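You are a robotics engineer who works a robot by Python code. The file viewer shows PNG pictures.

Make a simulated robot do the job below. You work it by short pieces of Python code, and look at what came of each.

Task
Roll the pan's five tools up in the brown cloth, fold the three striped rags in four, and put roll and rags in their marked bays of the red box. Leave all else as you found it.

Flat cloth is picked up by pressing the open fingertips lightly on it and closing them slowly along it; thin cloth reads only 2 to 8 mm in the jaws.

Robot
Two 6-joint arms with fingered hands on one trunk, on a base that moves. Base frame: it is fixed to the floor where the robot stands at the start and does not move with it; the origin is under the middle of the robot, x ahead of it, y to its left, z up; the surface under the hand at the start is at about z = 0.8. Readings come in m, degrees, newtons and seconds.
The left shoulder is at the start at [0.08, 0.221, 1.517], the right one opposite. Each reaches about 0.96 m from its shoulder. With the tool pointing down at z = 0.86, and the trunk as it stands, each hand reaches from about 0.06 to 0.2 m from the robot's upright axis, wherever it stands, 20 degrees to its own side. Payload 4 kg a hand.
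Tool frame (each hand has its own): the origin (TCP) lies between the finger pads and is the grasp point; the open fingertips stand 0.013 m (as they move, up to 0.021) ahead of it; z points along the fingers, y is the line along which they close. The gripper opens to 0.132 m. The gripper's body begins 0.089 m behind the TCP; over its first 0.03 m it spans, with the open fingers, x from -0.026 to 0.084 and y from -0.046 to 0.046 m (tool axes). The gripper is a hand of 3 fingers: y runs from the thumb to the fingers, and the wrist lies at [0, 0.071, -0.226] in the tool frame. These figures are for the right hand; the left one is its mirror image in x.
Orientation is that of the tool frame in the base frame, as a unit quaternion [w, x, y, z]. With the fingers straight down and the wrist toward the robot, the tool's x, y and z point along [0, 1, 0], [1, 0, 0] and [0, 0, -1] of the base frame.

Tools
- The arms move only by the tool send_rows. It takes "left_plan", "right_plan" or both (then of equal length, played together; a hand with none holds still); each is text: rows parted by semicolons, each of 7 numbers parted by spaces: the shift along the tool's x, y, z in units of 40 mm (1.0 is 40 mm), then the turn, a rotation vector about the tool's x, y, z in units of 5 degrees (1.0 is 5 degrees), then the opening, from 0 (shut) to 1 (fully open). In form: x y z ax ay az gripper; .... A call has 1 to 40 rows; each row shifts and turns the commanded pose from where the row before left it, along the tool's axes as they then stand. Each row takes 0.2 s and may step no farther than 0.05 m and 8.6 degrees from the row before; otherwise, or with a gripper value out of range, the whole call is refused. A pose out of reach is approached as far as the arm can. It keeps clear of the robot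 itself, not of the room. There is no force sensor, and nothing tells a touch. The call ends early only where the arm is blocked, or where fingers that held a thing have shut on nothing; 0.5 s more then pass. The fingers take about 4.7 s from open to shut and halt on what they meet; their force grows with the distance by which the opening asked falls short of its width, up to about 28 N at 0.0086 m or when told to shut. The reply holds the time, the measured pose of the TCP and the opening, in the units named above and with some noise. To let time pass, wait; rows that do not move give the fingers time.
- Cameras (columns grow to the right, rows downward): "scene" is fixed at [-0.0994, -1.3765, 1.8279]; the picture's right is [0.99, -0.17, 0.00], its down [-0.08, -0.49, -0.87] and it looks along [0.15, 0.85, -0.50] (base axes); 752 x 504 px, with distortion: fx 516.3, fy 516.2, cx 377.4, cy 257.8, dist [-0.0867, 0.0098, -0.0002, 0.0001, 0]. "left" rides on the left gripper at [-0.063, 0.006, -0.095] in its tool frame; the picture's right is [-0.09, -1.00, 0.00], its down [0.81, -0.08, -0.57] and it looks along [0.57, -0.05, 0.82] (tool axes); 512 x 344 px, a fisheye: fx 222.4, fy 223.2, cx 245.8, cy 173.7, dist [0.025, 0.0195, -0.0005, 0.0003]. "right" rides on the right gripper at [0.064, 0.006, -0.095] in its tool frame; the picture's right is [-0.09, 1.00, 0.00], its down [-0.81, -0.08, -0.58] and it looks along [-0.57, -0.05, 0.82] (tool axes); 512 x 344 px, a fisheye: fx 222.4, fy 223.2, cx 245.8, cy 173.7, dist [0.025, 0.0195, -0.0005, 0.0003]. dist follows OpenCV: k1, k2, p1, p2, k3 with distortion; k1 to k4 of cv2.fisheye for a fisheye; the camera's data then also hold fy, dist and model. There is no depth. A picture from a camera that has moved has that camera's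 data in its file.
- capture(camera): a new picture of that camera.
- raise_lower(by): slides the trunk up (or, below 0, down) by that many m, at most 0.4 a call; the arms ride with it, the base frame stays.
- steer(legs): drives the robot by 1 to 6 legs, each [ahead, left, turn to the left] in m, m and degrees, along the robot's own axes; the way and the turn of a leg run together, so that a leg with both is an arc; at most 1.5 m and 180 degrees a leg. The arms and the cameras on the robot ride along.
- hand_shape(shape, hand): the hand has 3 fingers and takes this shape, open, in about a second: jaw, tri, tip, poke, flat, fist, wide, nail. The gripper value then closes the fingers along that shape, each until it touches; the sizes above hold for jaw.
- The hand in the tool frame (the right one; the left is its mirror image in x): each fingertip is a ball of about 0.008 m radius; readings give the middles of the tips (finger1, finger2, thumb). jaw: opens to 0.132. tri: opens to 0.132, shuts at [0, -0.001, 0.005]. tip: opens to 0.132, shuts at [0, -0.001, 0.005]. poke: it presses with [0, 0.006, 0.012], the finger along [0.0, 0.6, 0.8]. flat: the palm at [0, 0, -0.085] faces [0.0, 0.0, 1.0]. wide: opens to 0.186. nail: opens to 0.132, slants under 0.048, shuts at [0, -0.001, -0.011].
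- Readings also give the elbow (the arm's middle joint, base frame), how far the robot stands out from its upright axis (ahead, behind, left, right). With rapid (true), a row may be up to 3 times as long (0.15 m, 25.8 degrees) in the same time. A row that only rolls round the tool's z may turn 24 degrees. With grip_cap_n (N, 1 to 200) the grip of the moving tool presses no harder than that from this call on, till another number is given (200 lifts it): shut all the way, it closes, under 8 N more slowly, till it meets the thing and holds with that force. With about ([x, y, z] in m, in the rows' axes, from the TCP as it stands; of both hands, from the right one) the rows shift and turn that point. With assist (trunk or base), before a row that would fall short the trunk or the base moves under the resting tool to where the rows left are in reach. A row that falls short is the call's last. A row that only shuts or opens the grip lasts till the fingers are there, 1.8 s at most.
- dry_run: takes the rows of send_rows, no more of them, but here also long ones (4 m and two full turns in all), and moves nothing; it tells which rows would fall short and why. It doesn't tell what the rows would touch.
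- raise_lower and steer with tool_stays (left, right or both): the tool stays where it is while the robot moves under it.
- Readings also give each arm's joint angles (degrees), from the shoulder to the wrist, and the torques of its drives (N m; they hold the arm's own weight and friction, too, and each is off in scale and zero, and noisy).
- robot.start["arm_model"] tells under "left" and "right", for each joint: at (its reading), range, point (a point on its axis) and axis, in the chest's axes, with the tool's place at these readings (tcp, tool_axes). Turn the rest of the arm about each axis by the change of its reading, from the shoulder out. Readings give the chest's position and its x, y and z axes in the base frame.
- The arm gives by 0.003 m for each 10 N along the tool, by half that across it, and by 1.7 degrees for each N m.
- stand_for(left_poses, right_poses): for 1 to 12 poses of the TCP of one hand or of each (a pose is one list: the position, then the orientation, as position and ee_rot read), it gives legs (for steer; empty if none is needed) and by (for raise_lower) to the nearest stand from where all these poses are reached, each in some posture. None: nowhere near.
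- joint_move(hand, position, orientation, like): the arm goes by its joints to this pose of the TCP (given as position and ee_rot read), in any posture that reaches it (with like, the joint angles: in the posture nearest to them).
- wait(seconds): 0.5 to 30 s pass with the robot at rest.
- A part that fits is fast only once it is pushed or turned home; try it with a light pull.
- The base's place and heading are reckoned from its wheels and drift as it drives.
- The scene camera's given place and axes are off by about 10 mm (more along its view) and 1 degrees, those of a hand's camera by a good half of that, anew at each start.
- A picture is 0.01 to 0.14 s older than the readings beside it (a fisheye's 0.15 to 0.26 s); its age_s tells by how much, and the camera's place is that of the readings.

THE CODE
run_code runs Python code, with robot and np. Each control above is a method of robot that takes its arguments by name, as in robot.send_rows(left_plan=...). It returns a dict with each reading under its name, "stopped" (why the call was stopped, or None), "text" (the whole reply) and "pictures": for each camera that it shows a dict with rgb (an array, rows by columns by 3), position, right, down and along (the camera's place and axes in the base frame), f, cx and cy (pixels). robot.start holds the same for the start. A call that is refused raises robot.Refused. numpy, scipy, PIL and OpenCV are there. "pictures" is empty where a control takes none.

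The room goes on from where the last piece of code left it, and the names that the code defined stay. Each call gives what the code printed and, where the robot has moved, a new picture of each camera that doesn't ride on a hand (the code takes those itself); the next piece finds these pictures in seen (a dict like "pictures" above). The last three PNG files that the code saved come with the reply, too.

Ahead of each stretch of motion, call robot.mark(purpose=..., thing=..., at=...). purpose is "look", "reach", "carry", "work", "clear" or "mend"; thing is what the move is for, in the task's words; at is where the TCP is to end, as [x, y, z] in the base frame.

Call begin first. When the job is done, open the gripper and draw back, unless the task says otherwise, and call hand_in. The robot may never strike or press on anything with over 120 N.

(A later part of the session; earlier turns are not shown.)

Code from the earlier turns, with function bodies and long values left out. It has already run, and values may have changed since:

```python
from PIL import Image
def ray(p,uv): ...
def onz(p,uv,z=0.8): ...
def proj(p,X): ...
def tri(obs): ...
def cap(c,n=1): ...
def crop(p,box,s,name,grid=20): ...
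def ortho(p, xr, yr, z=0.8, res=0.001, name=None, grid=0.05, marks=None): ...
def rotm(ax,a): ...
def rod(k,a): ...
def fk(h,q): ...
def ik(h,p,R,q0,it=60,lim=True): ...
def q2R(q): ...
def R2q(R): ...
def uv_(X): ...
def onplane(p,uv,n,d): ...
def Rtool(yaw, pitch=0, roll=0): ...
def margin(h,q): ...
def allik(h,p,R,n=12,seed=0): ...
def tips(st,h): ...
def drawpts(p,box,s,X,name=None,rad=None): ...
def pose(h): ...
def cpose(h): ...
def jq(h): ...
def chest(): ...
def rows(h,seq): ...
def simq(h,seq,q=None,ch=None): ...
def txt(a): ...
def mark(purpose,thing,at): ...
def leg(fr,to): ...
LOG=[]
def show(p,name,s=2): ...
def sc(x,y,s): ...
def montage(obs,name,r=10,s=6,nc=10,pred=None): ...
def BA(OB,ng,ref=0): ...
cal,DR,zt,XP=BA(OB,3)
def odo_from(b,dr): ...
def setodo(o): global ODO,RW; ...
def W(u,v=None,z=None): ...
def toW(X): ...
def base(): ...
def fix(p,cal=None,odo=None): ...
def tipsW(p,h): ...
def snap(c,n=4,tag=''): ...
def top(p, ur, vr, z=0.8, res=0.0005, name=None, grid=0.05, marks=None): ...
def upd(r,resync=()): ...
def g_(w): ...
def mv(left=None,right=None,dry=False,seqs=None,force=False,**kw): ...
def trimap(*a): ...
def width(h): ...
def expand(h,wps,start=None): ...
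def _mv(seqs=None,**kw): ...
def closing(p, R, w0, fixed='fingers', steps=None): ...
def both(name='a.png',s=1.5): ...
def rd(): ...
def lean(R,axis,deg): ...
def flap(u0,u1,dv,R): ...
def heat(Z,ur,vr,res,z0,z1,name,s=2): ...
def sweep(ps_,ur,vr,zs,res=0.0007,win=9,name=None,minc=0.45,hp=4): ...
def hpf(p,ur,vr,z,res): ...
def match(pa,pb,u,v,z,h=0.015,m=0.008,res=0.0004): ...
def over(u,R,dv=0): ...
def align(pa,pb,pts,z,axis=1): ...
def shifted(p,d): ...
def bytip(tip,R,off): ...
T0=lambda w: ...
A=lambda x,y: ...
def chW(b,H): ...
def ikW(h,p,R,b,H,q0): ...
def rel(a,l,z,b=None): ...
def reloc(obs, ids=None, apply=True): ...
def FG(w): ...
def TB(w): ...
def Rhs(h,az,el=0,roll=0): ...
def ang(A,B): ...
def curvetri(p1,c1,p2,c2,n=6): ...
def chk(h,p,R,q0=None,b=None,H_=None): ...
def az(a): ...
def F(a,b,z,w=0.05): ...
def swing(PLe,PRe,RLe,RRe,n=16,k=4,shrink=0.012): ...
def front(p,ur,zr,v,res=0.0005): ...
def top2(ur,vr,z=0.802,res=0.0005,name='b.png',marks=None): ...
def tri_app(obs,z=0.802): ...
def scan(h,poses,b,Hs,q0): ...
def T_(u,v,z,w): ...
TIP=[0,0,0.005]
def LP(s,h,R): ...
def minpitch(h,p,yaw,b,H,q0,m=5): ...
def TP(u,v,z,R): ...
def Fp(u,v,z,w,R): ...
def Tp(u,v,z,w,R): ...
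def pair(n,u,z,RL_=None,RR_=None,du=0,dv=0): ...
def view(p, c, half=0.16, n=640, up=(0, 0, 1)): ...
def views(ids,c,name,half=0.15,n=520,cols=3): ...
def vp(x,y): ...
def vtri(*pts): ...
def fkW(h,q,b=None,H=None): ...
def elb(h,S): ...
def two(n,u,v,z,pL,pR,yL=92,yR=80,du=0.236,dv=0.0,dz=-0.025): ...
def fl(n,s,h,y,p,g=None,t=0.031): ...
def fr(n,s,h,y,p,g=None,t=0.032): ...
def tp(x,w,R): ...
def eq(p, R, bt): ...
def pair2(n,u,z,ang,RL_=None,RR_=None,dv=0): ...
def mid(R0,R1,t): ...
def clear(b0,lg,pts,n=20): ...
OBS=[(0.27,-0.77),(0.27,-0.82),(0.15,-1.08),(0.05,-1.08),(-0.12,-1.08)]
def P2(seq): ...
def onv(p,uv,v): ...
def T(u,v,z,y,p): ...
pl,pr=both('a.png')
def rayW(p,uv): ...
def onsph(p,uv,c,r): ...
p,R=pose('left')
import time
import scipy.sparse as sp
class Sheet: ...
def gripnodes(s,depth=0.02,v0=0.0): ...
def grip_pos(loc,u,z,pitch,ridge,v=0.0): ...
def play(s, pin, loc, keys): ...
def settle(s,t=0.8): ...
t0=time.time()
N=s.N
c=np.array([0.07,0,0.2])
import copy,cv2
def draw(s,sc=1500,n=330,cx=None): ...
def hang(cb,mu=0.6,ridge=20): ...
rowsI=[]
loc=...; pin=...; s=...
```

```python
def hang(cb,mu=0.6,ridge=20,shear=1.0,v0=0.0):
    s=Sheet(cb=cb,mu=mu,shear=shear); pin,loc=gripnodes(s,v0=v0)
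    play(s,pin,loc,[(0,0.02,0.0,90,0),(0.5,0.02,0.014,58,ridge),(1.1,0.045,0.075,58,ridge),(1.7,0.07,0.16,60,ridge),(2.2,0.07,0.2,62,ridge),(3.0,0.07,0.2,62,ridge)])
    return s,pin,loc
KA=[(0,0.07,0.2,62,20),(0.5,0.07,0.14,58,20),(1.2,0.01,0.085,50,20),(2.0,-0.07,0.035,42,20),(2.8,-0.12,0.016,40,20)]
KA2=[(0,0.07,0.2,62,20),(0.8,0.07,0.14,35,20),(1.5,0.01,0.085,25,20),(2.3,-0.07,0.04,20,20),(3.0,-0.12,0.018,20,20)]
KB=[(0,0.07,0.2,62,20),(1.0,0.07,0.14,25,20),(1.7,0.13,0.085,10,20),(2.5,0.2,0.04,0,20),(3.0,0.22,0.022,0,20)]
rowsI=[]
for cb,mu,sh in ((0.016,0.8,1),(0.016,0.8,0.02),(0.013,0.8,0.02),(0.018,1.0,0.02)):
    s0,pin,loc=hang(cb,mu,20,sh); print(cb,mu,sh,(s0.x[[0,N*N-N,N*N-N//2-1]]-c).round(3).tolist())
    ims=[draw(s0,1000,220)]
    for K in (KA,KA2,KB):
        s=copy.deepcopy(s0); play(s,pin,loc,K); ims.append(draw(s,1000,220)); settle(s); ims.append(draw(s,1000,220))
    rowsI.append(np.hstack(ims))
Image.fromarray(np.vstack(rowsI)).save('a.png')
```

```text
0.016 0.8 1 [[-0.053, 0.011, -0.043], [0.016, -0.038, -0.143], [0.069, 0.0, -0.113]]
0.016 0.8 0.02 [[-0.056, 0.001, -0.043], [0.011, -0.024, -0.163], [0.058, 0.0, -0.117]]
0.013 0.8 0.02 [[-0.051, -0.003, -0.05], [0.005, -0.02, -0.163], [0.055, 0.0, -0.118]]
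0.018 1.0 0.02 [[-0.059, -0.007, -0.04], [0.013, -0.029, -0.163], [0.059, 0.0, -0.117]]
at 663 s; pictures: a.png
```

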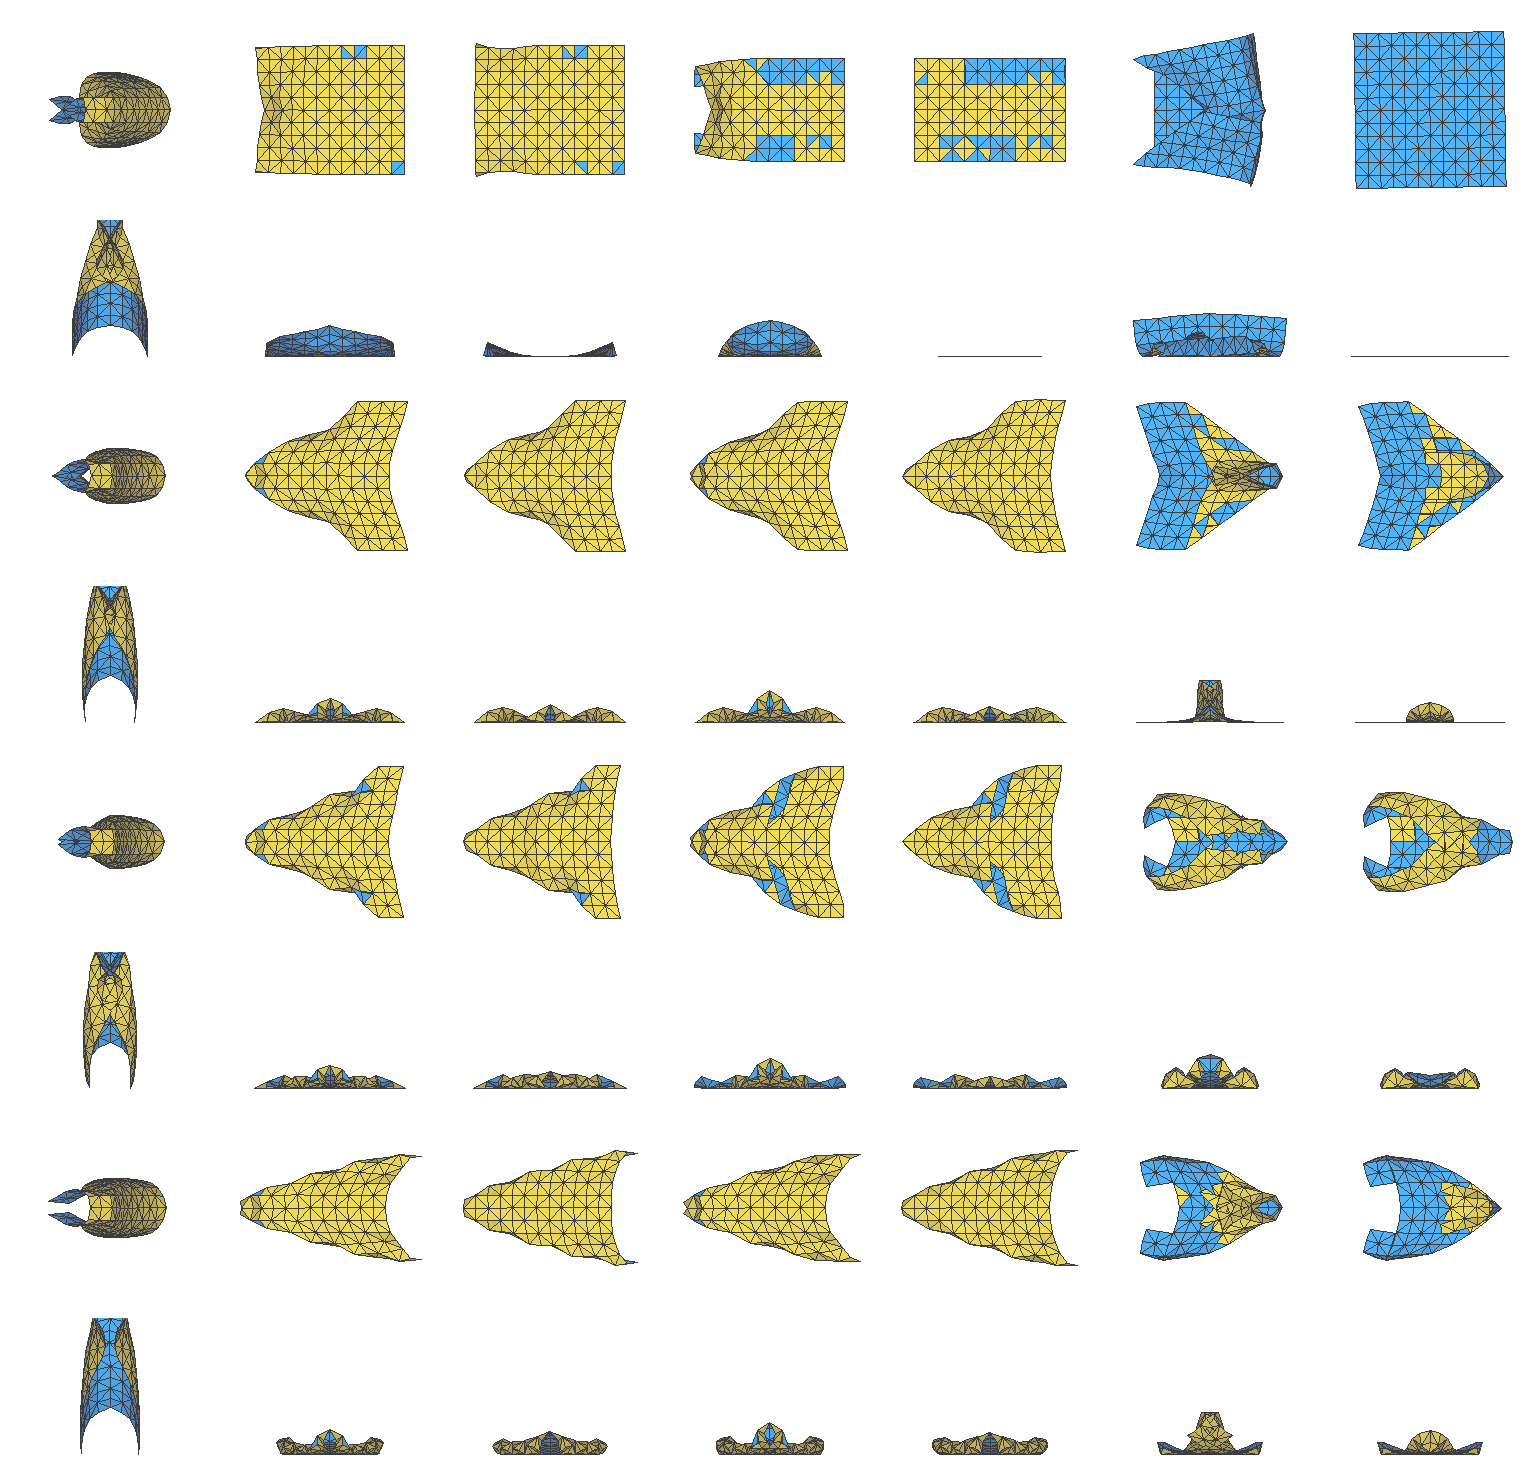

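```python
t0=time.time(); CASES={}
for cb in (0.017,0.02,0.024,0.028):
    for sh in (0.01,0.05,0.2):
        for ridge in (10,30):
            s0,pin,loc=hang(cb,0.7,ridge,sh); CASES[(cb,sh,ridge)]=(s0,pin,loc)
            print(cb,sh,ridge,(s0.x[[0,N*N-N,N*N-N//2-1]]-c).round(3).tolist())
print(time.time()-t0)
```

```text
0.017 0.01 10 [[-0.053, -0.009, -0.045], [0.011, -0.028, -0.17], [0.05, 0.0, -0.119]]
0.017 0.01 30 [[-0.055, -0.003, -0.049], [0.011, -0.025, -0.173], [0.05, 0.0, -0.12]]
0.017 0.05 10 [[-0.059, -0.004, -0.034], [0.013, -0.029, -0.154], [0.065, 0.0, -0.114]]
0.017 0.05 30 [[-0.059, 0.006, -0.04], [0.015, -0.027, -0.157], [0.066, 0.0, -0.115]]
0.017 0.2 10 [[-0.053, -0.05, -0.026], [0.015, -0.024, -0.148], [0.071, 0.0, -0.112]]
0.017 0.2 30 [[-0.056, 0.012, -0.041], [0.019, -0.032, -0.149], [0.071, 0.0, -0.113]]
0.02 0.01 10 [[-0.056, -0.025, -0.041], [0.014, -0.035, -0.168], [0.052, -0.0, -0.119]]
0.02 0.01 30 [[-0.058, -0.016, -0.047], [0.014, -0.032, -0.172], [0.051, 0.0, -0.12]]
0.02 0.05 10 [[-0.062, -0.025, -0.029], [0.016, -0.033, -0.153], [0.066, 0.0, -0.114]]
0.02 0.05 30 [[-0.063, -0.01, -0.037], [0.019, -0.03, -0.156], [0.068, 0.0, -0.114]]
0.02 0.2 10 [[-0.057, -0.045, -0.02], [0.017, -0.032, -0.147], [0.071, 0.0, -0.112]]
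0.02 0.2 30 [[-0.062, -0.027, -0.033], [0.027, -0.029, -0.149], [0.078, -0.0, -0.109]]
0.024 0.01 10 [[-0.051, -0.043, -0.037], [0.014, -0.046, -0.167], [0.048, 0.0, -0.121]]
0.024 0.01 30 [[-0.056, -0.032, -0.044], [0.016, -0.042, -0.17], [0.049, 0.0, -0.122]]
0.024 0.05 10 [[-0.057, -0.047, -0.022], [0.018, -0.044, -0.151], [0.064, 0.0, -0.115]]
0.024 0.05 30 [[-0.063, -0.03, -0.034], [0.022, -0.04, -0.154], [0.068, 0.0, -0.114]]
0.024 0.2 10 [[-0.053, -0.053, -0.015], [0.019, -0.043, -0.145], [0.069, 0.0, -0.113]]
0.024 0.2 30 [[-0.061, -0.034, -0.03], [0.03, -0.038, -0.147], [0.078, 0.0, -0.109]]
0.028 0.01 10 [[-0.045, -0.056, -0.031], [0.015, -0.058, -0.164], [0.04, 0.0, -0.124]]
0.028 0.01 30 [[-0.052, -0.044, -0.04], [0.016, -0.052, -0.168], [0.045, 0.0, -0.124]]
0.028 0.05 10 [[-0.048, -0.062, -0.015], [0.019, -0.059, -0.147], [0.057, 0.0, -0.119]]
0.028 0.05 30 [[-0.059, -0.046, -0.029], [0.025, -0.051, -0.151], [0.065, 0.0, -0.116]]
0.028 0.2 10 [[-0.043, -0.066, -0.006], [0.02, -0.058, -0.141], [0.062, 0.0, -0.117]]
0.028 0.2 30 [[-0.058, -0.044, -0.027], [0.033, -0.047, -0.144], [0.077, 0.0, -0.109]]
25.041611671447754
at 663 s; pictures: none, as the robot has not moved
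```

```python
def flatness(s):
    x=s.x; nn=np.cross(x[s.T[:,1]]-x[s.T[:,0]],x[s.T[:,2]]-x[s.T[:,0]])[:,2].sum()/2
    return abs(nn)/(0.15*0.155)
PA={'A':KA,
 'Ahi':[(0,0.07,0.2,62,20),(0.5,0.07,0.14,72,20),(1.2,0.01,0.085,72,20),(2.0,-0.07,0.04,62,20),(2.8,-0.12,0.016,40,20)],
 'Ashort':[(0,0.07,0.2,62,20),(0.5,0.07,0.14,62,20),(1.2,0.03,0.085,62,20),(2.0,-0.015,0.04,58,20),(2.8,-0.05,0.016,40,20)],
 'Alow':[(0,0.07,0.2,62,20),(0.5,0.07,0.14,62,20),(0.9,0.05,0.11,62,20),(1.6,-0.03,0.095,62,20),(2.4,-0.09,0.04,58,20),(3.0,-0.13,0.016,40,20)],
 'B':KB}
t0=time.time(); rowsI=[]
for key in [(0.02,0.01,10),(0.02,0.05,10),(0.02,0.2,30),(0.024,0.01,30),(0.024,0.05,30),(0.017,0.2,10)]:
    s0,pin,loc=CASES[key]; out=[]; ims=[]
    for nm,K in PA.items():
        K=[k[:4]+(key[2],) for k in K]
        s=copy.deepcopy(s0); play(s,pin,loc,K); settle(s,0.6); out.append((nm,round(flatness(s),2))); ims.append(draw(s,900,190)[:190])
    print(key,out); rowsI.append(np.hstack(ims))
Image.fromarray(np.vstack(rowsI)).save('a.png'); print(time.time()-t0)
```

```text
(0.02, 0.01, 10) [('A', np.float64(0.17)), ('Ahi', np.float64(0.18)), ('Ashort', np.float64(0.23)), ('Alow', np.float64(0.3)), ('B', np.float64(0.68))]
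(0.02, 0.05, 10) [('A', np.float64(0.95)), ('Ahi', np.float64(0.95)), ('Ashort', np.float64(1.0)), ('Alow', np.float64(0.47)), ('B', np.float64(1.0))]
(0.02, 0.2, 30) [('A', np.float64(1.0)), ('Ahi', np.float64(1.0)), ('Ashort', np.float64(1.0)), ('Alow', np.float64(0.02)), ('B', np.float64(1.0))]
(0.024, 0.01, 30) [('A', np.float64(0.21)), ('Ahi', np.float64(0.16)), ('Ashort', np.float64(0.39)), ('Alow', np.float64(0.1)), ('B', np.float64(0.66))]
(0.024, 0.05, 30) [('A', np.float64(1.0)), ('Ahi', np.float64(1.0)), ('Ashort', np.float64(0.95)), ('Alow', np.float64(0.78)), ('B', np.float64(1.0))]
(0.017, 0.2, 10) [('A', np.float64(0.57)), ('Ahi', np.float64(0.78)), ('Ashort', np.float64(0.7)), ('Alow', np.float64(0.22)), ('B', np.float64(1.0))]
61.20054030418396
at 663 s; pictures: a.png
```

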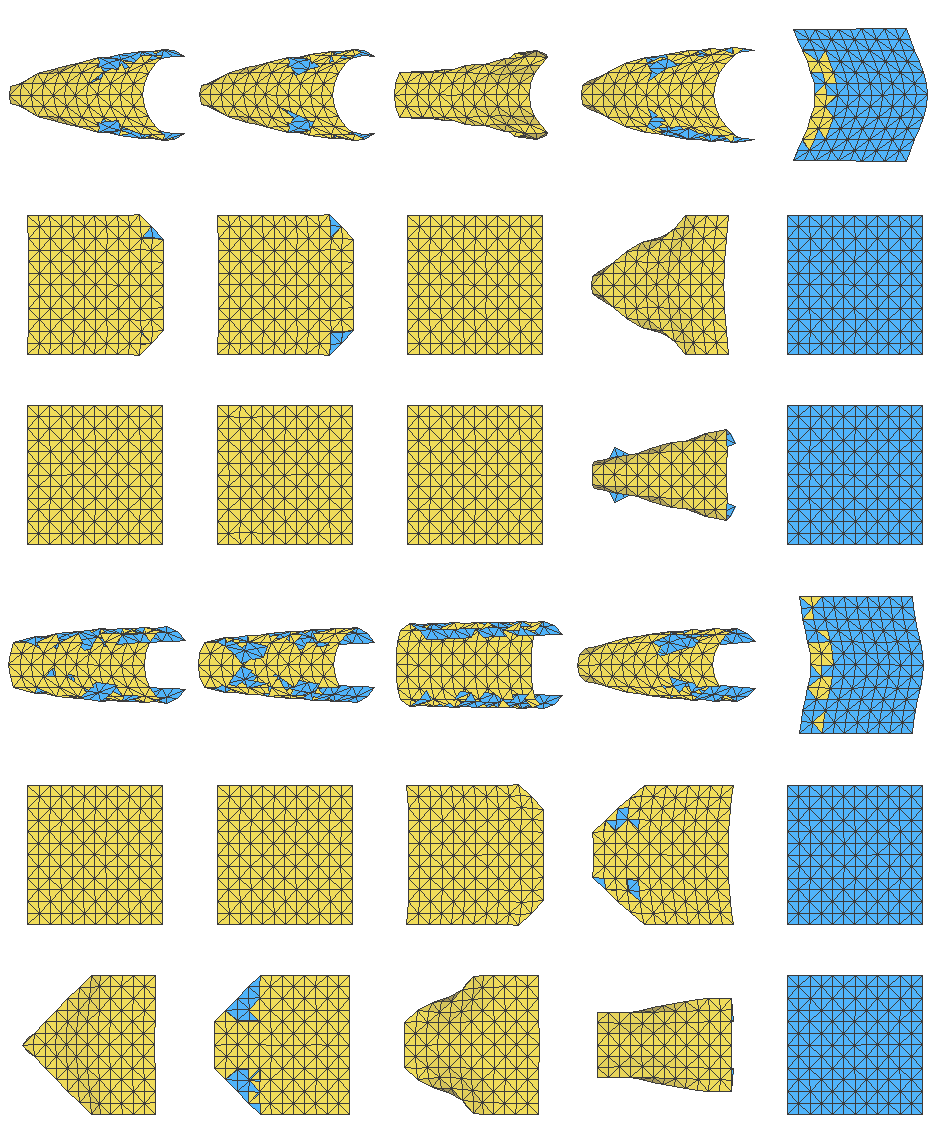

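```python
def scanpath(h,Ps,b,H,q0,show=True):
    q=np.array(q0,float); out=[]
    for p,R in Ps:
        res=ikW(h,p,R,b,H,q)
        out.append(res); q=res[0]
    return out
res=ikW('left',*T(-0.03,0.455,0.825,-5,0),(-0.04,-0.24,66),1.46,jq('left')); print(res)
Ps=[T(-0.16,0.465,1.04,-5,45),T(-0.16,0.465,0.945,-5,25),T(-0.10,0.46,0.885,-5,10),T(-0.04,0.455,0.84,-5,0),T(-0.02,0.455,0.825,-5,-10),T(-0.02,0.455,0.825,-5,-25),T(0.0,0.455,0.9,-5,5)]
for b in [(-0.04,-0.24,66),(0.03,-0.24,70),(0.05,-0.2,75),(0.03,-0.1,70),(0.05,-0.05,80)]:
    print(b); scan('left',Ps,b,[1.42,1.48,1.54,1.585],jq('left'))
```

```text
(array([ -1.312,  38.205,  35.05 , -37.021, -89.671, -63.993]), np.float64(6.863384774619391e-05))
(-0.04, -0.24, 66)
1.42  | NO j5   0 | ok j5   7 | ok j5  12 | ok j5  15 | ok j5  17 | NO j3   0 | NO j6   0
1.48  | ok j5   4 | ok j5  16 | ok j5  21 | ok j5  26 | NO j3   0 | NO j3   0 | NO j6   0
1.54  | ok j5  13 | ok j5  26 | ok j5  32 | NO j3   4 | NO j3   4 | NO j3   4 | NO j6   0
1.585  | ok j5  21 | ok j5  34 | ok j3  22 | NO j3  22 | NO j3  22 | NO j5  19 | NO j3   0
(0.03, -0.24, 70)
1.42  | NO j5   0 | ok j5  10 | ok j5  15 | ok j5  18 | ok j5  18 | NO j3   6 | NO j6   0
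1.48  | ok j5   6 | ok j5  19 | ok j5  24 | ok j5  28 | NO j3   6 | NO j3   6 | NO j6   0
1.54  | ok j5  16 | ok j5  29 | ok j5  35 | NO j3   5 | NO j3   5 | NO j3   5 | NO j6   0
1.585  | ok j5  23 | ok j5  38 | ok j3  21 | NO j3  21 | NO j3  21 | NO j3  21 | NO j3  15
(0.05, -0.2, 75)
1.42  | NO j5   0 | ok j5   8 | ok j5  13 | ok j5  15 | ok j5  15 | ok j5  13 | ok j5   7
1.48  | ok j5   4 | ok j5  17 | ok j5  22 | ok j5  24 | ok j5  25 | NO j5  17 | ok j5  15
1.54  | ok j5  13 | ok j5  27 | ok j5  32 | ok j3  24 | NO j3  24 | NO j5  20 | ok j5  25
1.585  | ok j5  20 | ok j5  35 | ok j3  39 | NO j3   0 | NO j3   0 | NO j3   0 | NO j2   0
(0.03, -0.1, 70)
1.42  | NO j5   0 | ok j5   1 | ok j5   6 | ok j5   6 | ok j5   3 | NO j5   0 | NO j5   0
1.48  | NO j5   0 | ok j5  10 | ok j5  14 | ok j5  14 | ok j5  11 | ok j5   6 | ok j5   5
1.54  | ok j5   4 | ok j5  20 | ok j5  23 | ok j5  22 | ok j5  20 | ok j3  10 | ok j5  13
1.585  | ok j5  12 | ok j5  27 | ok j5  30 | ok j5  30 | ok j3  27 | NO j5  18 | ok j5  20
(0.05, -0.05, 80)
1.42  | NO j5   0 | ok j5   0 | ok j5   5 | ok j5   4 | ok j5   2 | NO j5   0 | NO j5   0
1.48  | NO j5   0 | ok j5  10 | ok j5  14 | ok j5  12 | ok j5   9 | ok j5   4 | ok j5   4
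1.54  | ok j5   4 | ok j5  19 | ok j5  22 | ok j5  21 | ok j5  18 | ok j5  15 | ok j5  12
1.585  | ok j5  11 | ok j5  26 | ok j5  29 | ok j5  28 | ok j5  27 | NO j3   0 | NO j2   0
at 663 s; pictures: none, as the robot has not moved
```

```python
PB={'B':KB,
 'B1':[(0,0.07,0.2,62,20),(1.0,0.07,0.15,28,20),(1.7,0.11,0.10,14,20),(2.5,0.17,0.05,2,20),(3.2,0.21,0.02,-8,20)],
 'B2':[(0,0.07,0.2,62,20),(1.0,0.07,0.15,28,20),(1.7,0.135,0.11,14,20),(2.5,0.20,0.055,2,20),(3.2,0.24,0.02,-8,20)],
 'B3':[(0,0.07,0.2,62,20),(1.0,0.07,0.14,28,20),(1.7,0.10,0.09,14,20),(2.5,0.15,0.045,2,20),(3.2,0.19,0.02,-8,20)]}
t0=time.time(); rowsI=[]
for key in [(0.02,0.01,10),(0.02,0.05,10),(0.017,0.05,10),(0.024,0.01,30),(0.024,0.2,30),(0.017,0.2,30)]:
    s0,pin,loc=CASES[key]; out=[]; ims=[]
    for nm,K in PB.items():
        K=[k[:4]+(key[2],) for k in K]
        s=copy.deepcopy(s0); play(s,pin,loc,K); settle(s,0.6); out.append((nm,float(round(flatness(s),2)),float(s.x[:,0].min().round(3)),float(s.x[:,0].max().round(3)))); ims.append(draw(s,900,190)[:190])
    print(key,out); rowsI.append(np.hstack(ims))
Image.fromarray(np.vstack(rowsI)).save('a.png'); print(time.time()-t0)
```

```text
(0.02, 0.01, 10) [('B', 0.68, 0.094, 0.243), ('B1', 0.68, 0.083, 0.232), ('B2', 0.84, 0.104, 0.261), ('B3', 0.52, 0.075, 0.212)]
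(0.02, 0.05, 10) [('B', 1.0, 0.091, 0.241), ('B1', 1.0, 0.112, 0.262), ('B2', 1.0, 0.115, 0.266), ('B3', 0.33, 0.108, 0.21)]
(0.017, 0.05, 10) [('B', 0.5, 0.128, 0.241), ('B1', 0.5, 0.118, 0.231), ('B2', 1.0, 0.116, 0.267), ('B3', 0.5, 0.098, 0.211)]
(0.024, 0.01, 30) [('B', 0.66, 0.101, 0.238), ('B1', 0.66, 0.09, 0.227), ('B2', 0.99, 0.096, 0.257), ('B3', 0.49, 0.083, 0.207)]
(0.024, 0.2, 30) [('B', 1.0, 0.112, 0.262), ('B1', 1.0, 0.114, 0.264), ('B2', 1.0, 0.122, 0.273), ('B3', 0.17, 0.114, 0.202)]
(0.017, 0.2, 30) [('B', 1.0, 0.093, 0.243), ('B1', 0.5, 0.12, 0.233), ('B2', 1.0, 0.113, 0.263), ('B3', 0.5, 0.1, 0.213)]
53.17482328414917
at 663 s; pictures: a.png
```

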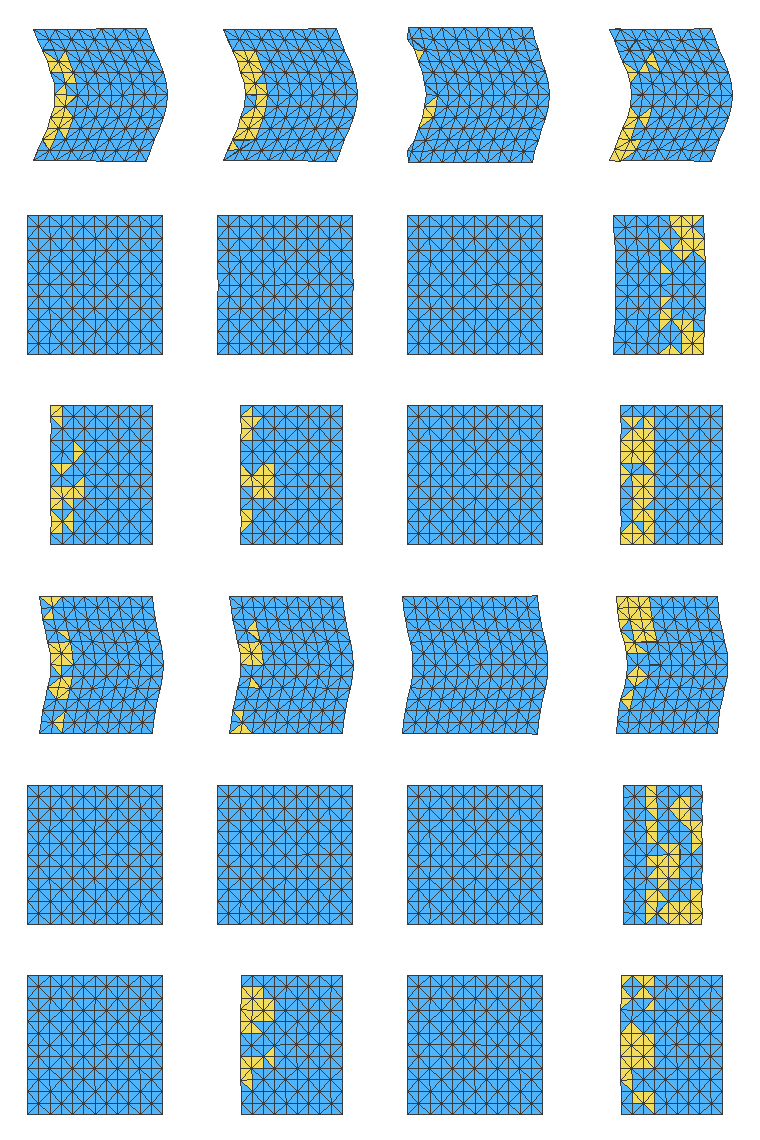

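```python
Ps=[T(0.22,-0.04,0.78,0,58),T(0.245,-0.04,0.795,0,28),T(0.25,-0.04,0.98,0,58),T(0.22,0.165,0.79,0,58),T(0.05,0.33,1.04,-5,58),T(-0.14,0.465,1.03,-5,50),T(-0.14,0.465,0.955,-5,28),T(-0.075,0.46,0.915,-5,14),T(-0.01,0.455,0.86,-5,2),T(0.03,0.45,0.823,-5,-6),T(0.07,0.45,0.84,-5,3),T(0.06,0.44,0.93,-5,22)]
for b in [(0.04,-0.2,74),(0.05,-0.17,72),(0.06,-0.17,66),(0.05,-0.14,72)]:
    print(b); scan('left',Ps,b,[1.46,1.49,1.52],jq('left'))
```

```text
(0.04, -0.2, 74)
1.46  | ok j1  38 | ok j5  15 | ok j3  19 | ok j5  49 | NO j5   0 | ok j5   2 | ok j5  11 | ok j5  14 | ok j5  17 | ok j5  21 | ok j5  20 | ok j5   9
1.49  | ok j1  38 | ok j5  20 | ok j3  23 | ok j5  55 | ok j5   3 | ok j5   7 | ok j5  16 | ok j5  18 | ok j5  22 | NO j3   9 | NO j6   0 | NO j6   0
1.52  | ok j1  38 | ok j5  26 | ok j3  28 | ok j5  60 | ok j5   8 | ok j5  11 | ok j5  21 | ok j5  23 | ok j5  27 | NO j3   1 | NO j3   0 | NO j6   0
(0.05, -0.17, 72)
1.46  | ok j1  30 | ok j5  15 | ok j3  17 | ok j5  51 | NO j5   0 | NO j5   0 | ok j5   9 | ok j5  11 | ok j5  14 | ok j5  15 | ok j5  15 | ok j5   6
1.49  | ok j1  30 | ok j5  20 | ok j3  22 | ok j2  54 | ok j5   2 | ok j5   3 | ok j5  14 | ok j5  16 | ok j5  18 | ok j5  21 | ok j5  20 | ok j5  10
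1.52  | ok j1  30 | ok j5  26 | ok j3  27 | ok j2  56 | ok j5   6 | ok j5   8 | ok j5  18 | ok j5  20 | ok j5  23 | ok j3  27 | ok j5  26 | ok j5  15
(0.06, -0.17, 66)
1.46  | ok j1  29 | ok j5  16 | ok j3  15 | ok j2  47 | NO j5   0 | NO j5   0 | ok j5   9 | ok j5  12 | ok j5  13 | ok j5  14 | ok j5  13 | ok j5   5
1.49  | ok j1  29 | ok j5  21 | ok j3  19 | ok j2  49 | ok j5   0 | ok j5   2 | ok j5  13 | ok j5  16 | ok j5  18 | ok j5  19 | ok j5  18 | ok j5   9
1.52  | ok j1  29 | ok j5  26 | ok j3  24 | ok j2  52 | ok j5   5 | ok j5   7 | ok j5  18 | ok j5  20 | ok j5  22 | ok j5  24 | ok j5  23 | ok j5  14
(0.05, -0.14, 72)
1.46  | ok j1  21 | ok j5  15 | ok j3  18 | ok j2  49 | NO j5   0 | NO j5   0 | ok j5   7 | ok j5  10 | ok j5  11 | ok j5  12 | ok j5  11 | ok j5   4
1.49  | ok j1  21 | ok j5  21 | ok j3  22 | ok j2  51 | ok j5   1 | ok j5   1 | ok j5  12 | ok j5  14 | ok j5  15 | ok j5  17 | ok j5  16 | ok j5   8
1.52  | ok j1  21 | ok j5  26 | ok j1  23 | ok j2  53 | ok j5   6 | ok j5   6 | ok j5  17 | ok j5  18 | ok j5  20 | ok j5  22 | ok j5  21 | ok j5  13
at 663 s; pictures: none, as the robot has not moved
```

```python
S2=(0.05,-0.165,72.0)
lg=leg(base(),S2); print(lg, clear(base(),lg,OBS))
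mark('carry','cream striped rag',(0.237,0.298,1.08))
r=robot.steer(legs=[list(map(float,lg))]); print(r['stopped']); upd(r,('left','right'))
print(base(),pose('left')[0],pose('right')[0],chest()[0])
pl,pr=both('a.png')
ps=snap('scene')
```

```text
[0.472227009929367, 0.1229044096874288, 1.7288297930545016] [0.031 0.048 0.152 0.147 0.198]
None
(0.04703930720911972, -0.16569320151334688, 71.4711702069455) [0.24  0.292 1.08 ] [0.535 0.095 1.01 ] [ 0.076 -0.179  1.538]
at 668 s; pictures: scene, a.png
```

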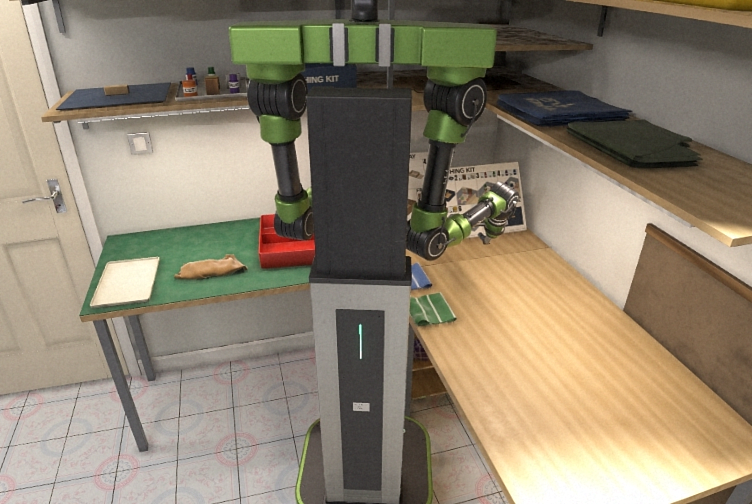

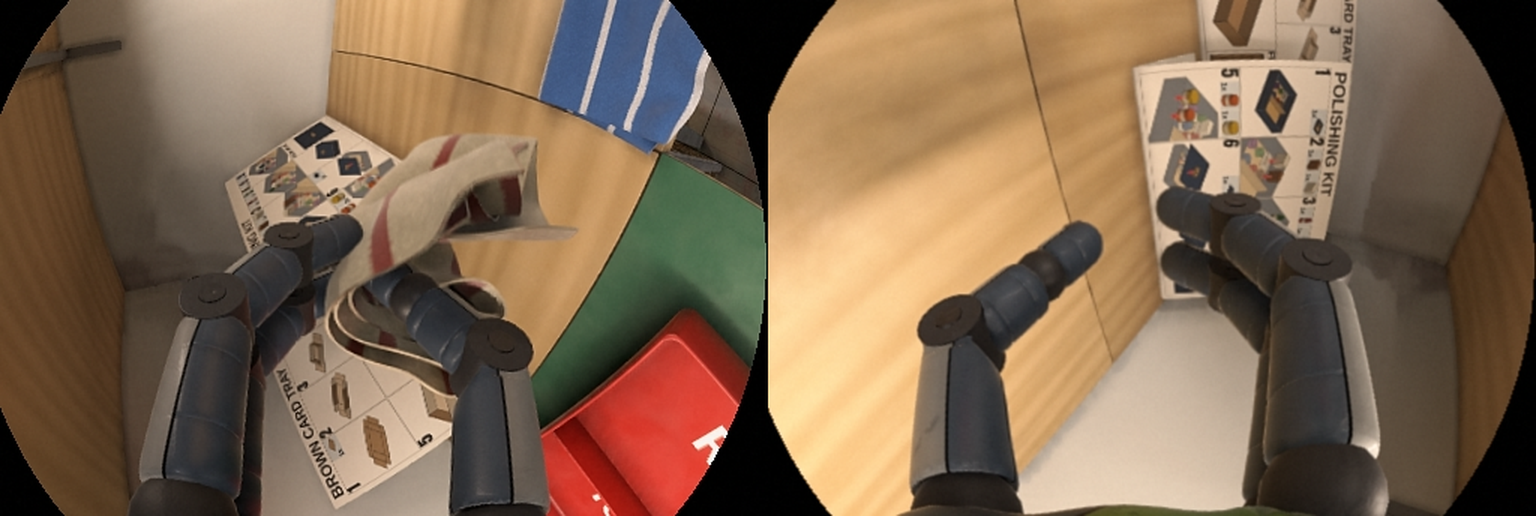

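```python
print({k:np.round(v,3).tolist() for k,v in XP.items()})
print(len(LOG),[ (i,np.round(fix(LOG[i])['position'],2)) for i in range(len(LOG)-3,len(LOG))])
def ov(p,name,s=3):
    im=Image.fromarray(p['rgb']).resize((512*s,344*s),Image.LANCZOS); a=np.array(im)
    for k,v in XP.items():
        uv=np.array(proj(p,np.array([v]))).ravel()
        if 0<uv[0]<512 and 0<uv[1]<344:
            c_=(int((uv[0]+.5)*s),int((uv[1]+.5)*s)); cv2.circle(a,c_,5,(0,255,255),1); cv2.putText(a,k,(c_[0]+6,c_[1]),0,0.6,(0,255,255),1)
    Image.fromarray(a).save(name)
ov(pl,'a.png'); ov(pr,'b.png')
```

```text
{'GFL': [-0.863, 0.831, 0.799], 'GNL': [-0.854, 0.23, 0.799], 'J': [0.229, 0.238, 0.799], 'JW': [0.947, 0.251, 0.799], 'b1': [0.438, 0.008, 0.803], 'b2': [0.258, 0.095, 0.801], 'b3': [0.348, -0.029, 0.823], 'bFL': [-0.193, 0.702, 0.872], 'cFR': [-0.266, 0.691, 0.801], 'cNL': [-0.551, 0.27, 0.801], 'cNR': [-0.271, 0.268, 0.802], 'dL': [-0.2, 0.557, 0.862], 'g1': [0.722, -0.025, 0.81], 'k1': [0.507, 0.404, 0.802], 'k2': [0.926, 0.41, 0.801], 'k3': [0.245, 0.629, 0.801], 'k4': [0.242, 0.77, 1.067]}
384 [(381, array([0.16, 0.22, 1.13])), (382, array([0.47, 0.02, 1.07])), (383, array([-0.23, -1.36,  1.84]))]
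at 668 s; pictures: a.png, b.png
```

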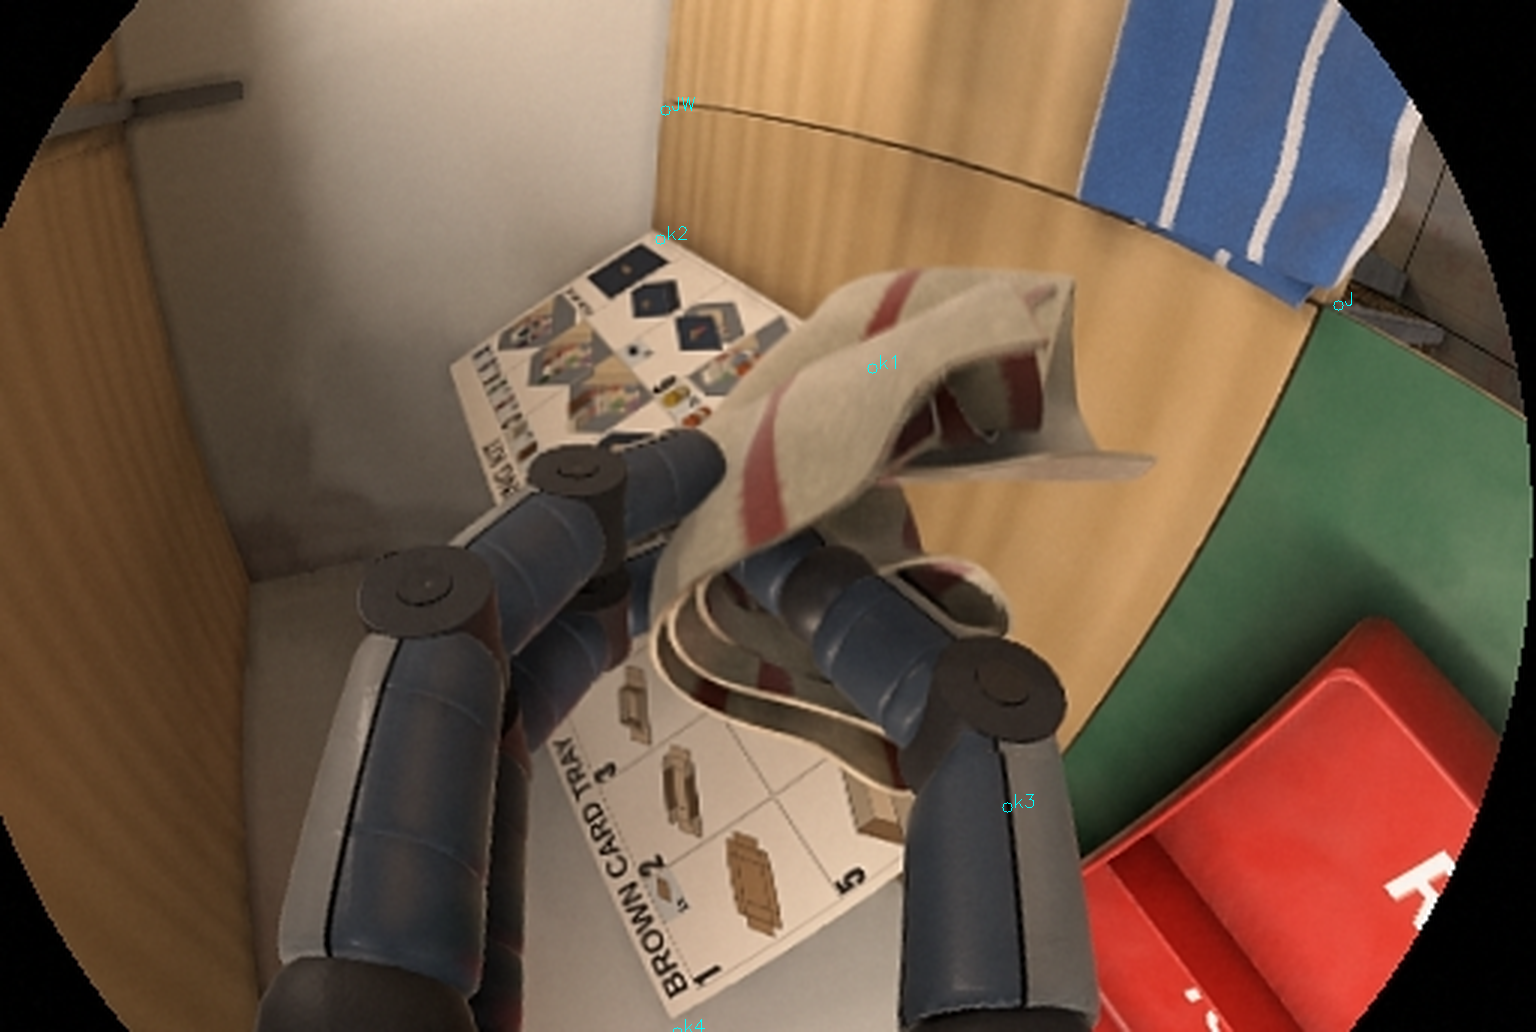

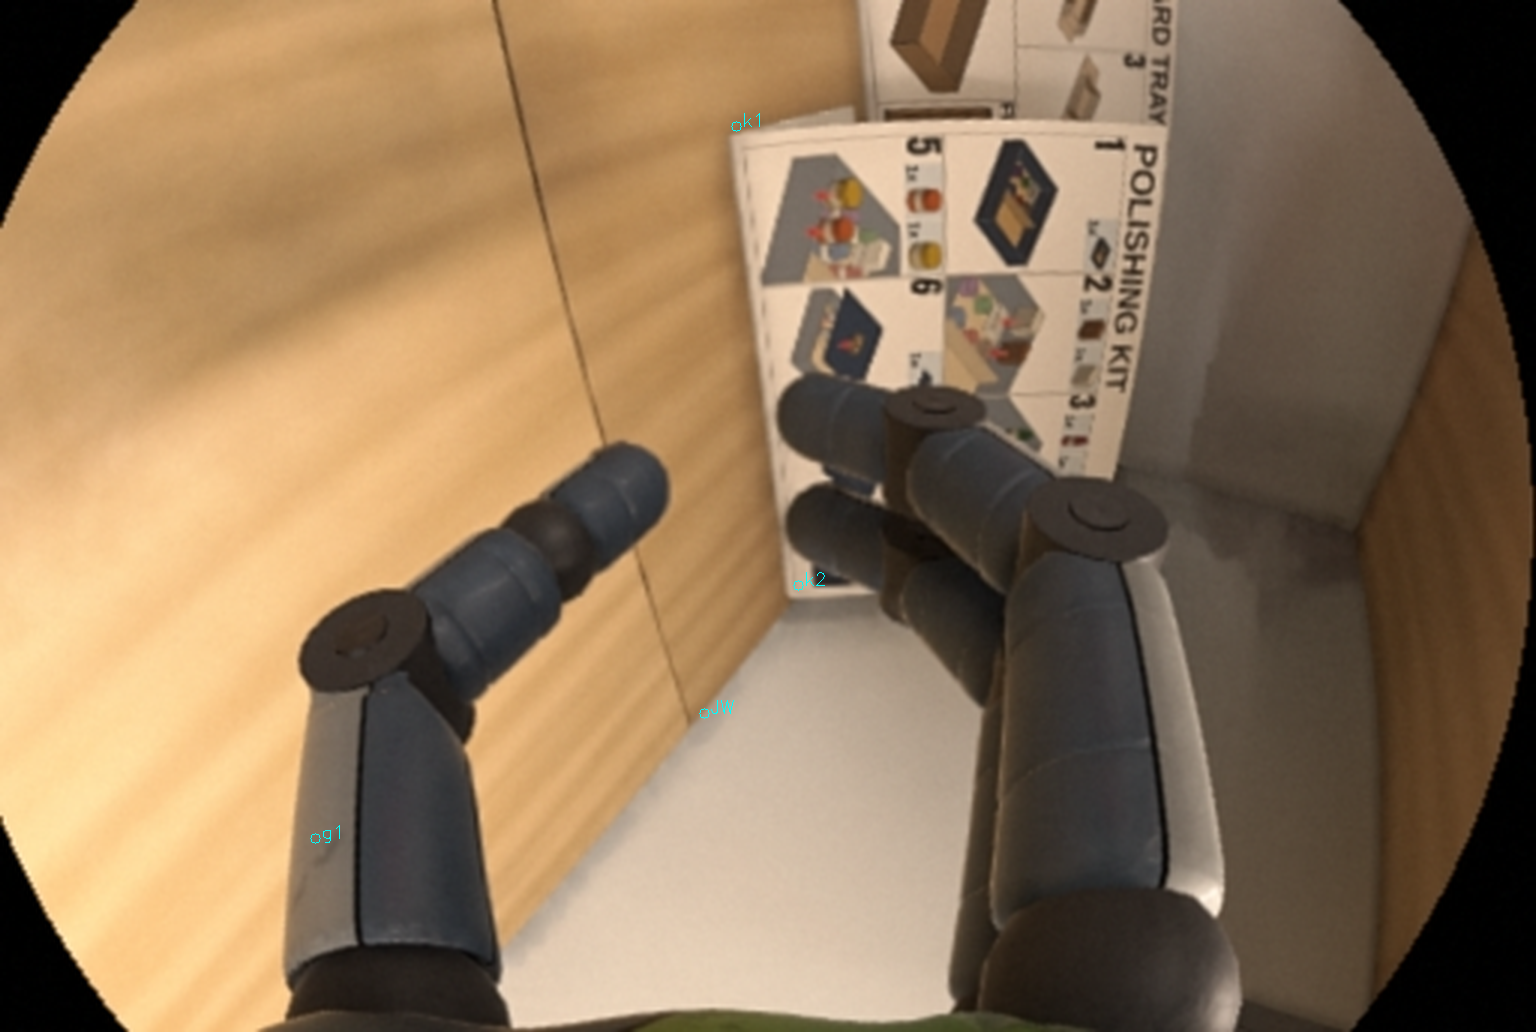

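```python
q=lambda x,y:(x/3-0.5,y/3-0.5)
reloc([(381,XP['J'],q(1321,305)),(381,XP['JW'],q(671,102)),(381,XP['k2'],q(652,230)),(382,XP['k1'],q(731,134)),(382,XP['k2'],q(788,597)),(382,XP['JW'],q(690,722))],apply=True)
print(base(),pose('left')[0],pose('right')[0])
pl=fix(LOG[381]);pr=fix(LOG[382])
top(pl,(-0.05,0.45),(0.05,0.65),0.802,0.0007,'a.png')
print(onz(pl,q(1340,678),0.803),onz(pl,q(1378,620),0.875),onz(pl,q(1345,670),0.803))
```

```text
drift mm,deg [ 3.841 -5.016] 1.0595258145029547 res [[2.8, 0.1], [-2.1, -0.4], [2.3, -0.1], [1.3, 1.0], [1.6, 0.1], [2.5, 1.1]]
(0.050880294669217625, -0.1707096109866168, 72.53069602144845) [0.236 0.291 1.08 ] [0.534 0.099 1.01 ]
[[0.135 0.374 0.803]] [[0.142 0.312 0.875]] [[0.135 0.369 0.803]]
at 668 s; pictures: a.png
```

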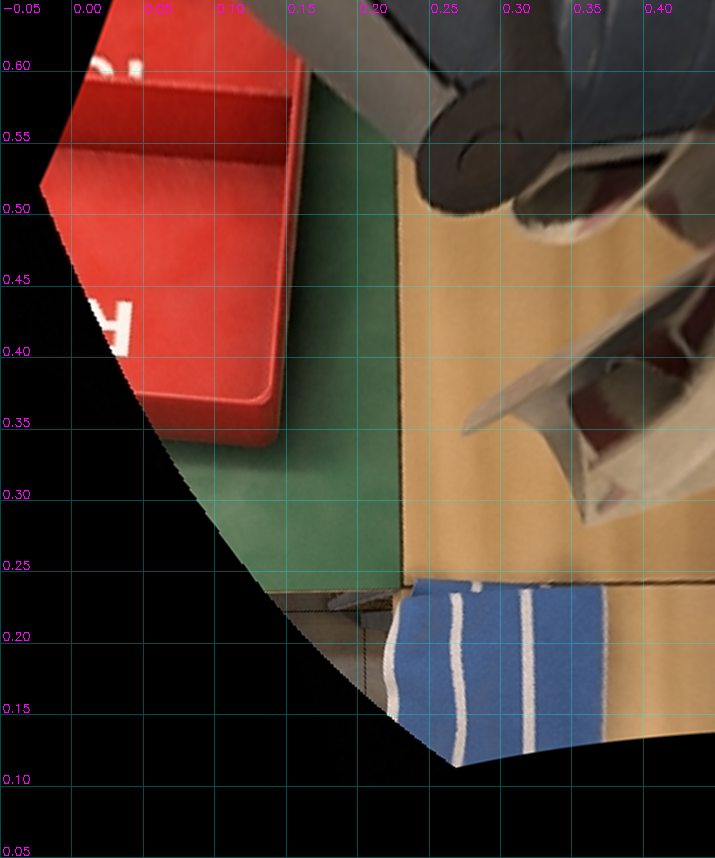

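```python
def W_(n,u,v,z,y,p,g=None):
    R=Rtool(y,p); return (n,TP(u,v,z,R),R,g)
L=[W_(6,0.05,0.40,1.06,-5,60),W_(6,-0.125,0.462,1.035,-5,50),W_(5,-0.145,0.467,0.965,-5,28)]
mv(left=L,dry=True)
L2=L+[W_(4,-0.08,0.462,0.913,-5,14),W_(4,-0.015,0.456,0.858,-5,2),W_(4,0.025,0.453,0.823,-5,-8),W_(3,0.065,0.45,0.84,-5,2)]
mv(left=L2,dry=True)
```

```text
left n 17 step 0.043 rot 4.4 ikerr 0.0000@3 margin [ 76.  67.  38. 143.   8.  66.] dq 7 qend [  24.   19.   78.  -12.  -95. -103.]
DRY: ['left hand would fall short: row 29 (row 29: the arm is stretched; short by 0.011 m and 3.0 degrees; another posture of the arm reaches the last pose; with assist the robot looks for a place from which the rows are in reach)']
left n 32 step 0.043 rot 4.4 ikerr 0.0140@28 margin [ 76.  67.  10. 122.   8.  66.] dq 19 qend [-11.  36.  28. -34. -83. -56.]
at 668 s; pictures: scene
```

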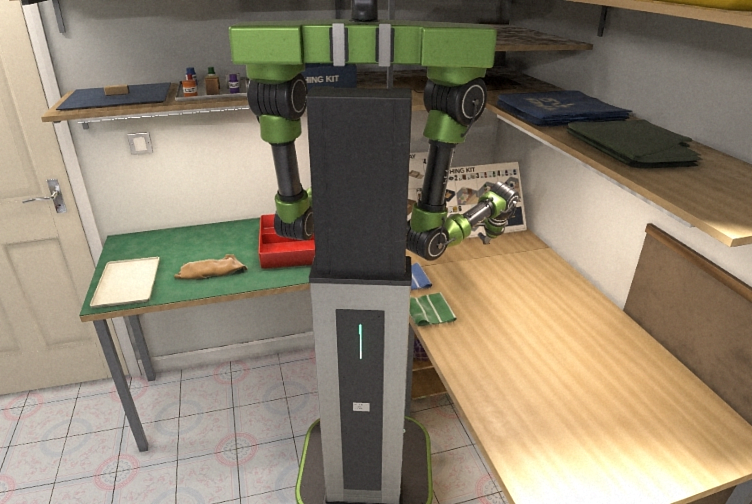

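```python
mark('carry','cream striped rag',(0.236,0.291,1.05))
r=robot.raise_lower(by=-0.03); upd(r,('left','right')); print(chest()[0],pose('left')[0],pose('right')[0])
L=[W_(6,0.05,0.40,1.045,-5,62),W_(6,-0.125,0.462,1.02,-5,52),W_(5,-0.145,0.467,0.965,-5,28)]
L2=L+[W_(4,-0.08,0.462,0.913,-5,14),W_(4,-0.015,0.456,0.858,-5,2),W_(4,0.025,0.453,0.823,-5,-8),W_(3,0.065,0.45,0.84,-5,2)]
mv(left=L2,dry=True)
```

```text
[ 0.077 -0.179  1.508] [0.236 0.292 1.05 ] [0.534 0.099 0.98 ]
left n 32 step 0.043 rot 4.8 ikerr 0.0001@27 margin [ 75.  67.  26. 121.   5.  66.] dq 10 qend [-11.  30.  43. -34. -91. -62.]
at 669 s; pictures: scene
```

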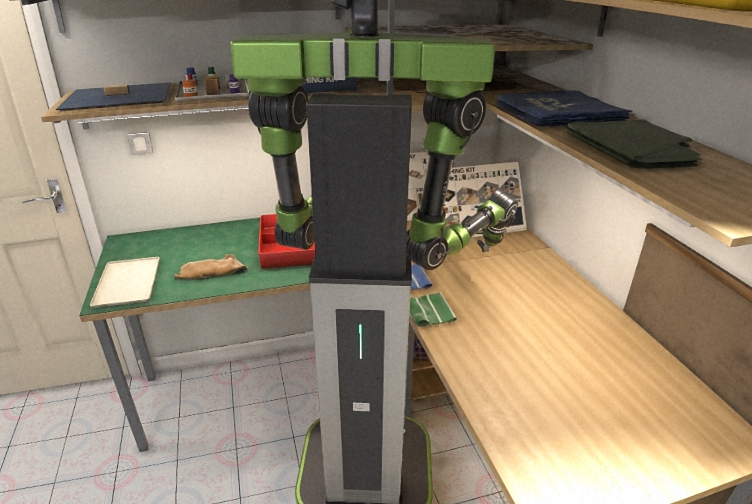

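```python
mark('carry','cream striped rag',L[-1][1])
r=mv(left=L)
pl=snap('left'); ps=snap('scene')
crop(pl,(0,0,512,344),3,'a.png',50)
crop(ps,(220,170,350,290),7,'b.png',20)
```

```text
left t 673.4 at [-0.147  0.467  0.97 ] err mm [-0.1  0.1  0.1] deg 0.3 w 0.0 q [  24.   19.   84.  -12. -100. -104.]
at 673 s; pictures: scene, a.png, b.png
```

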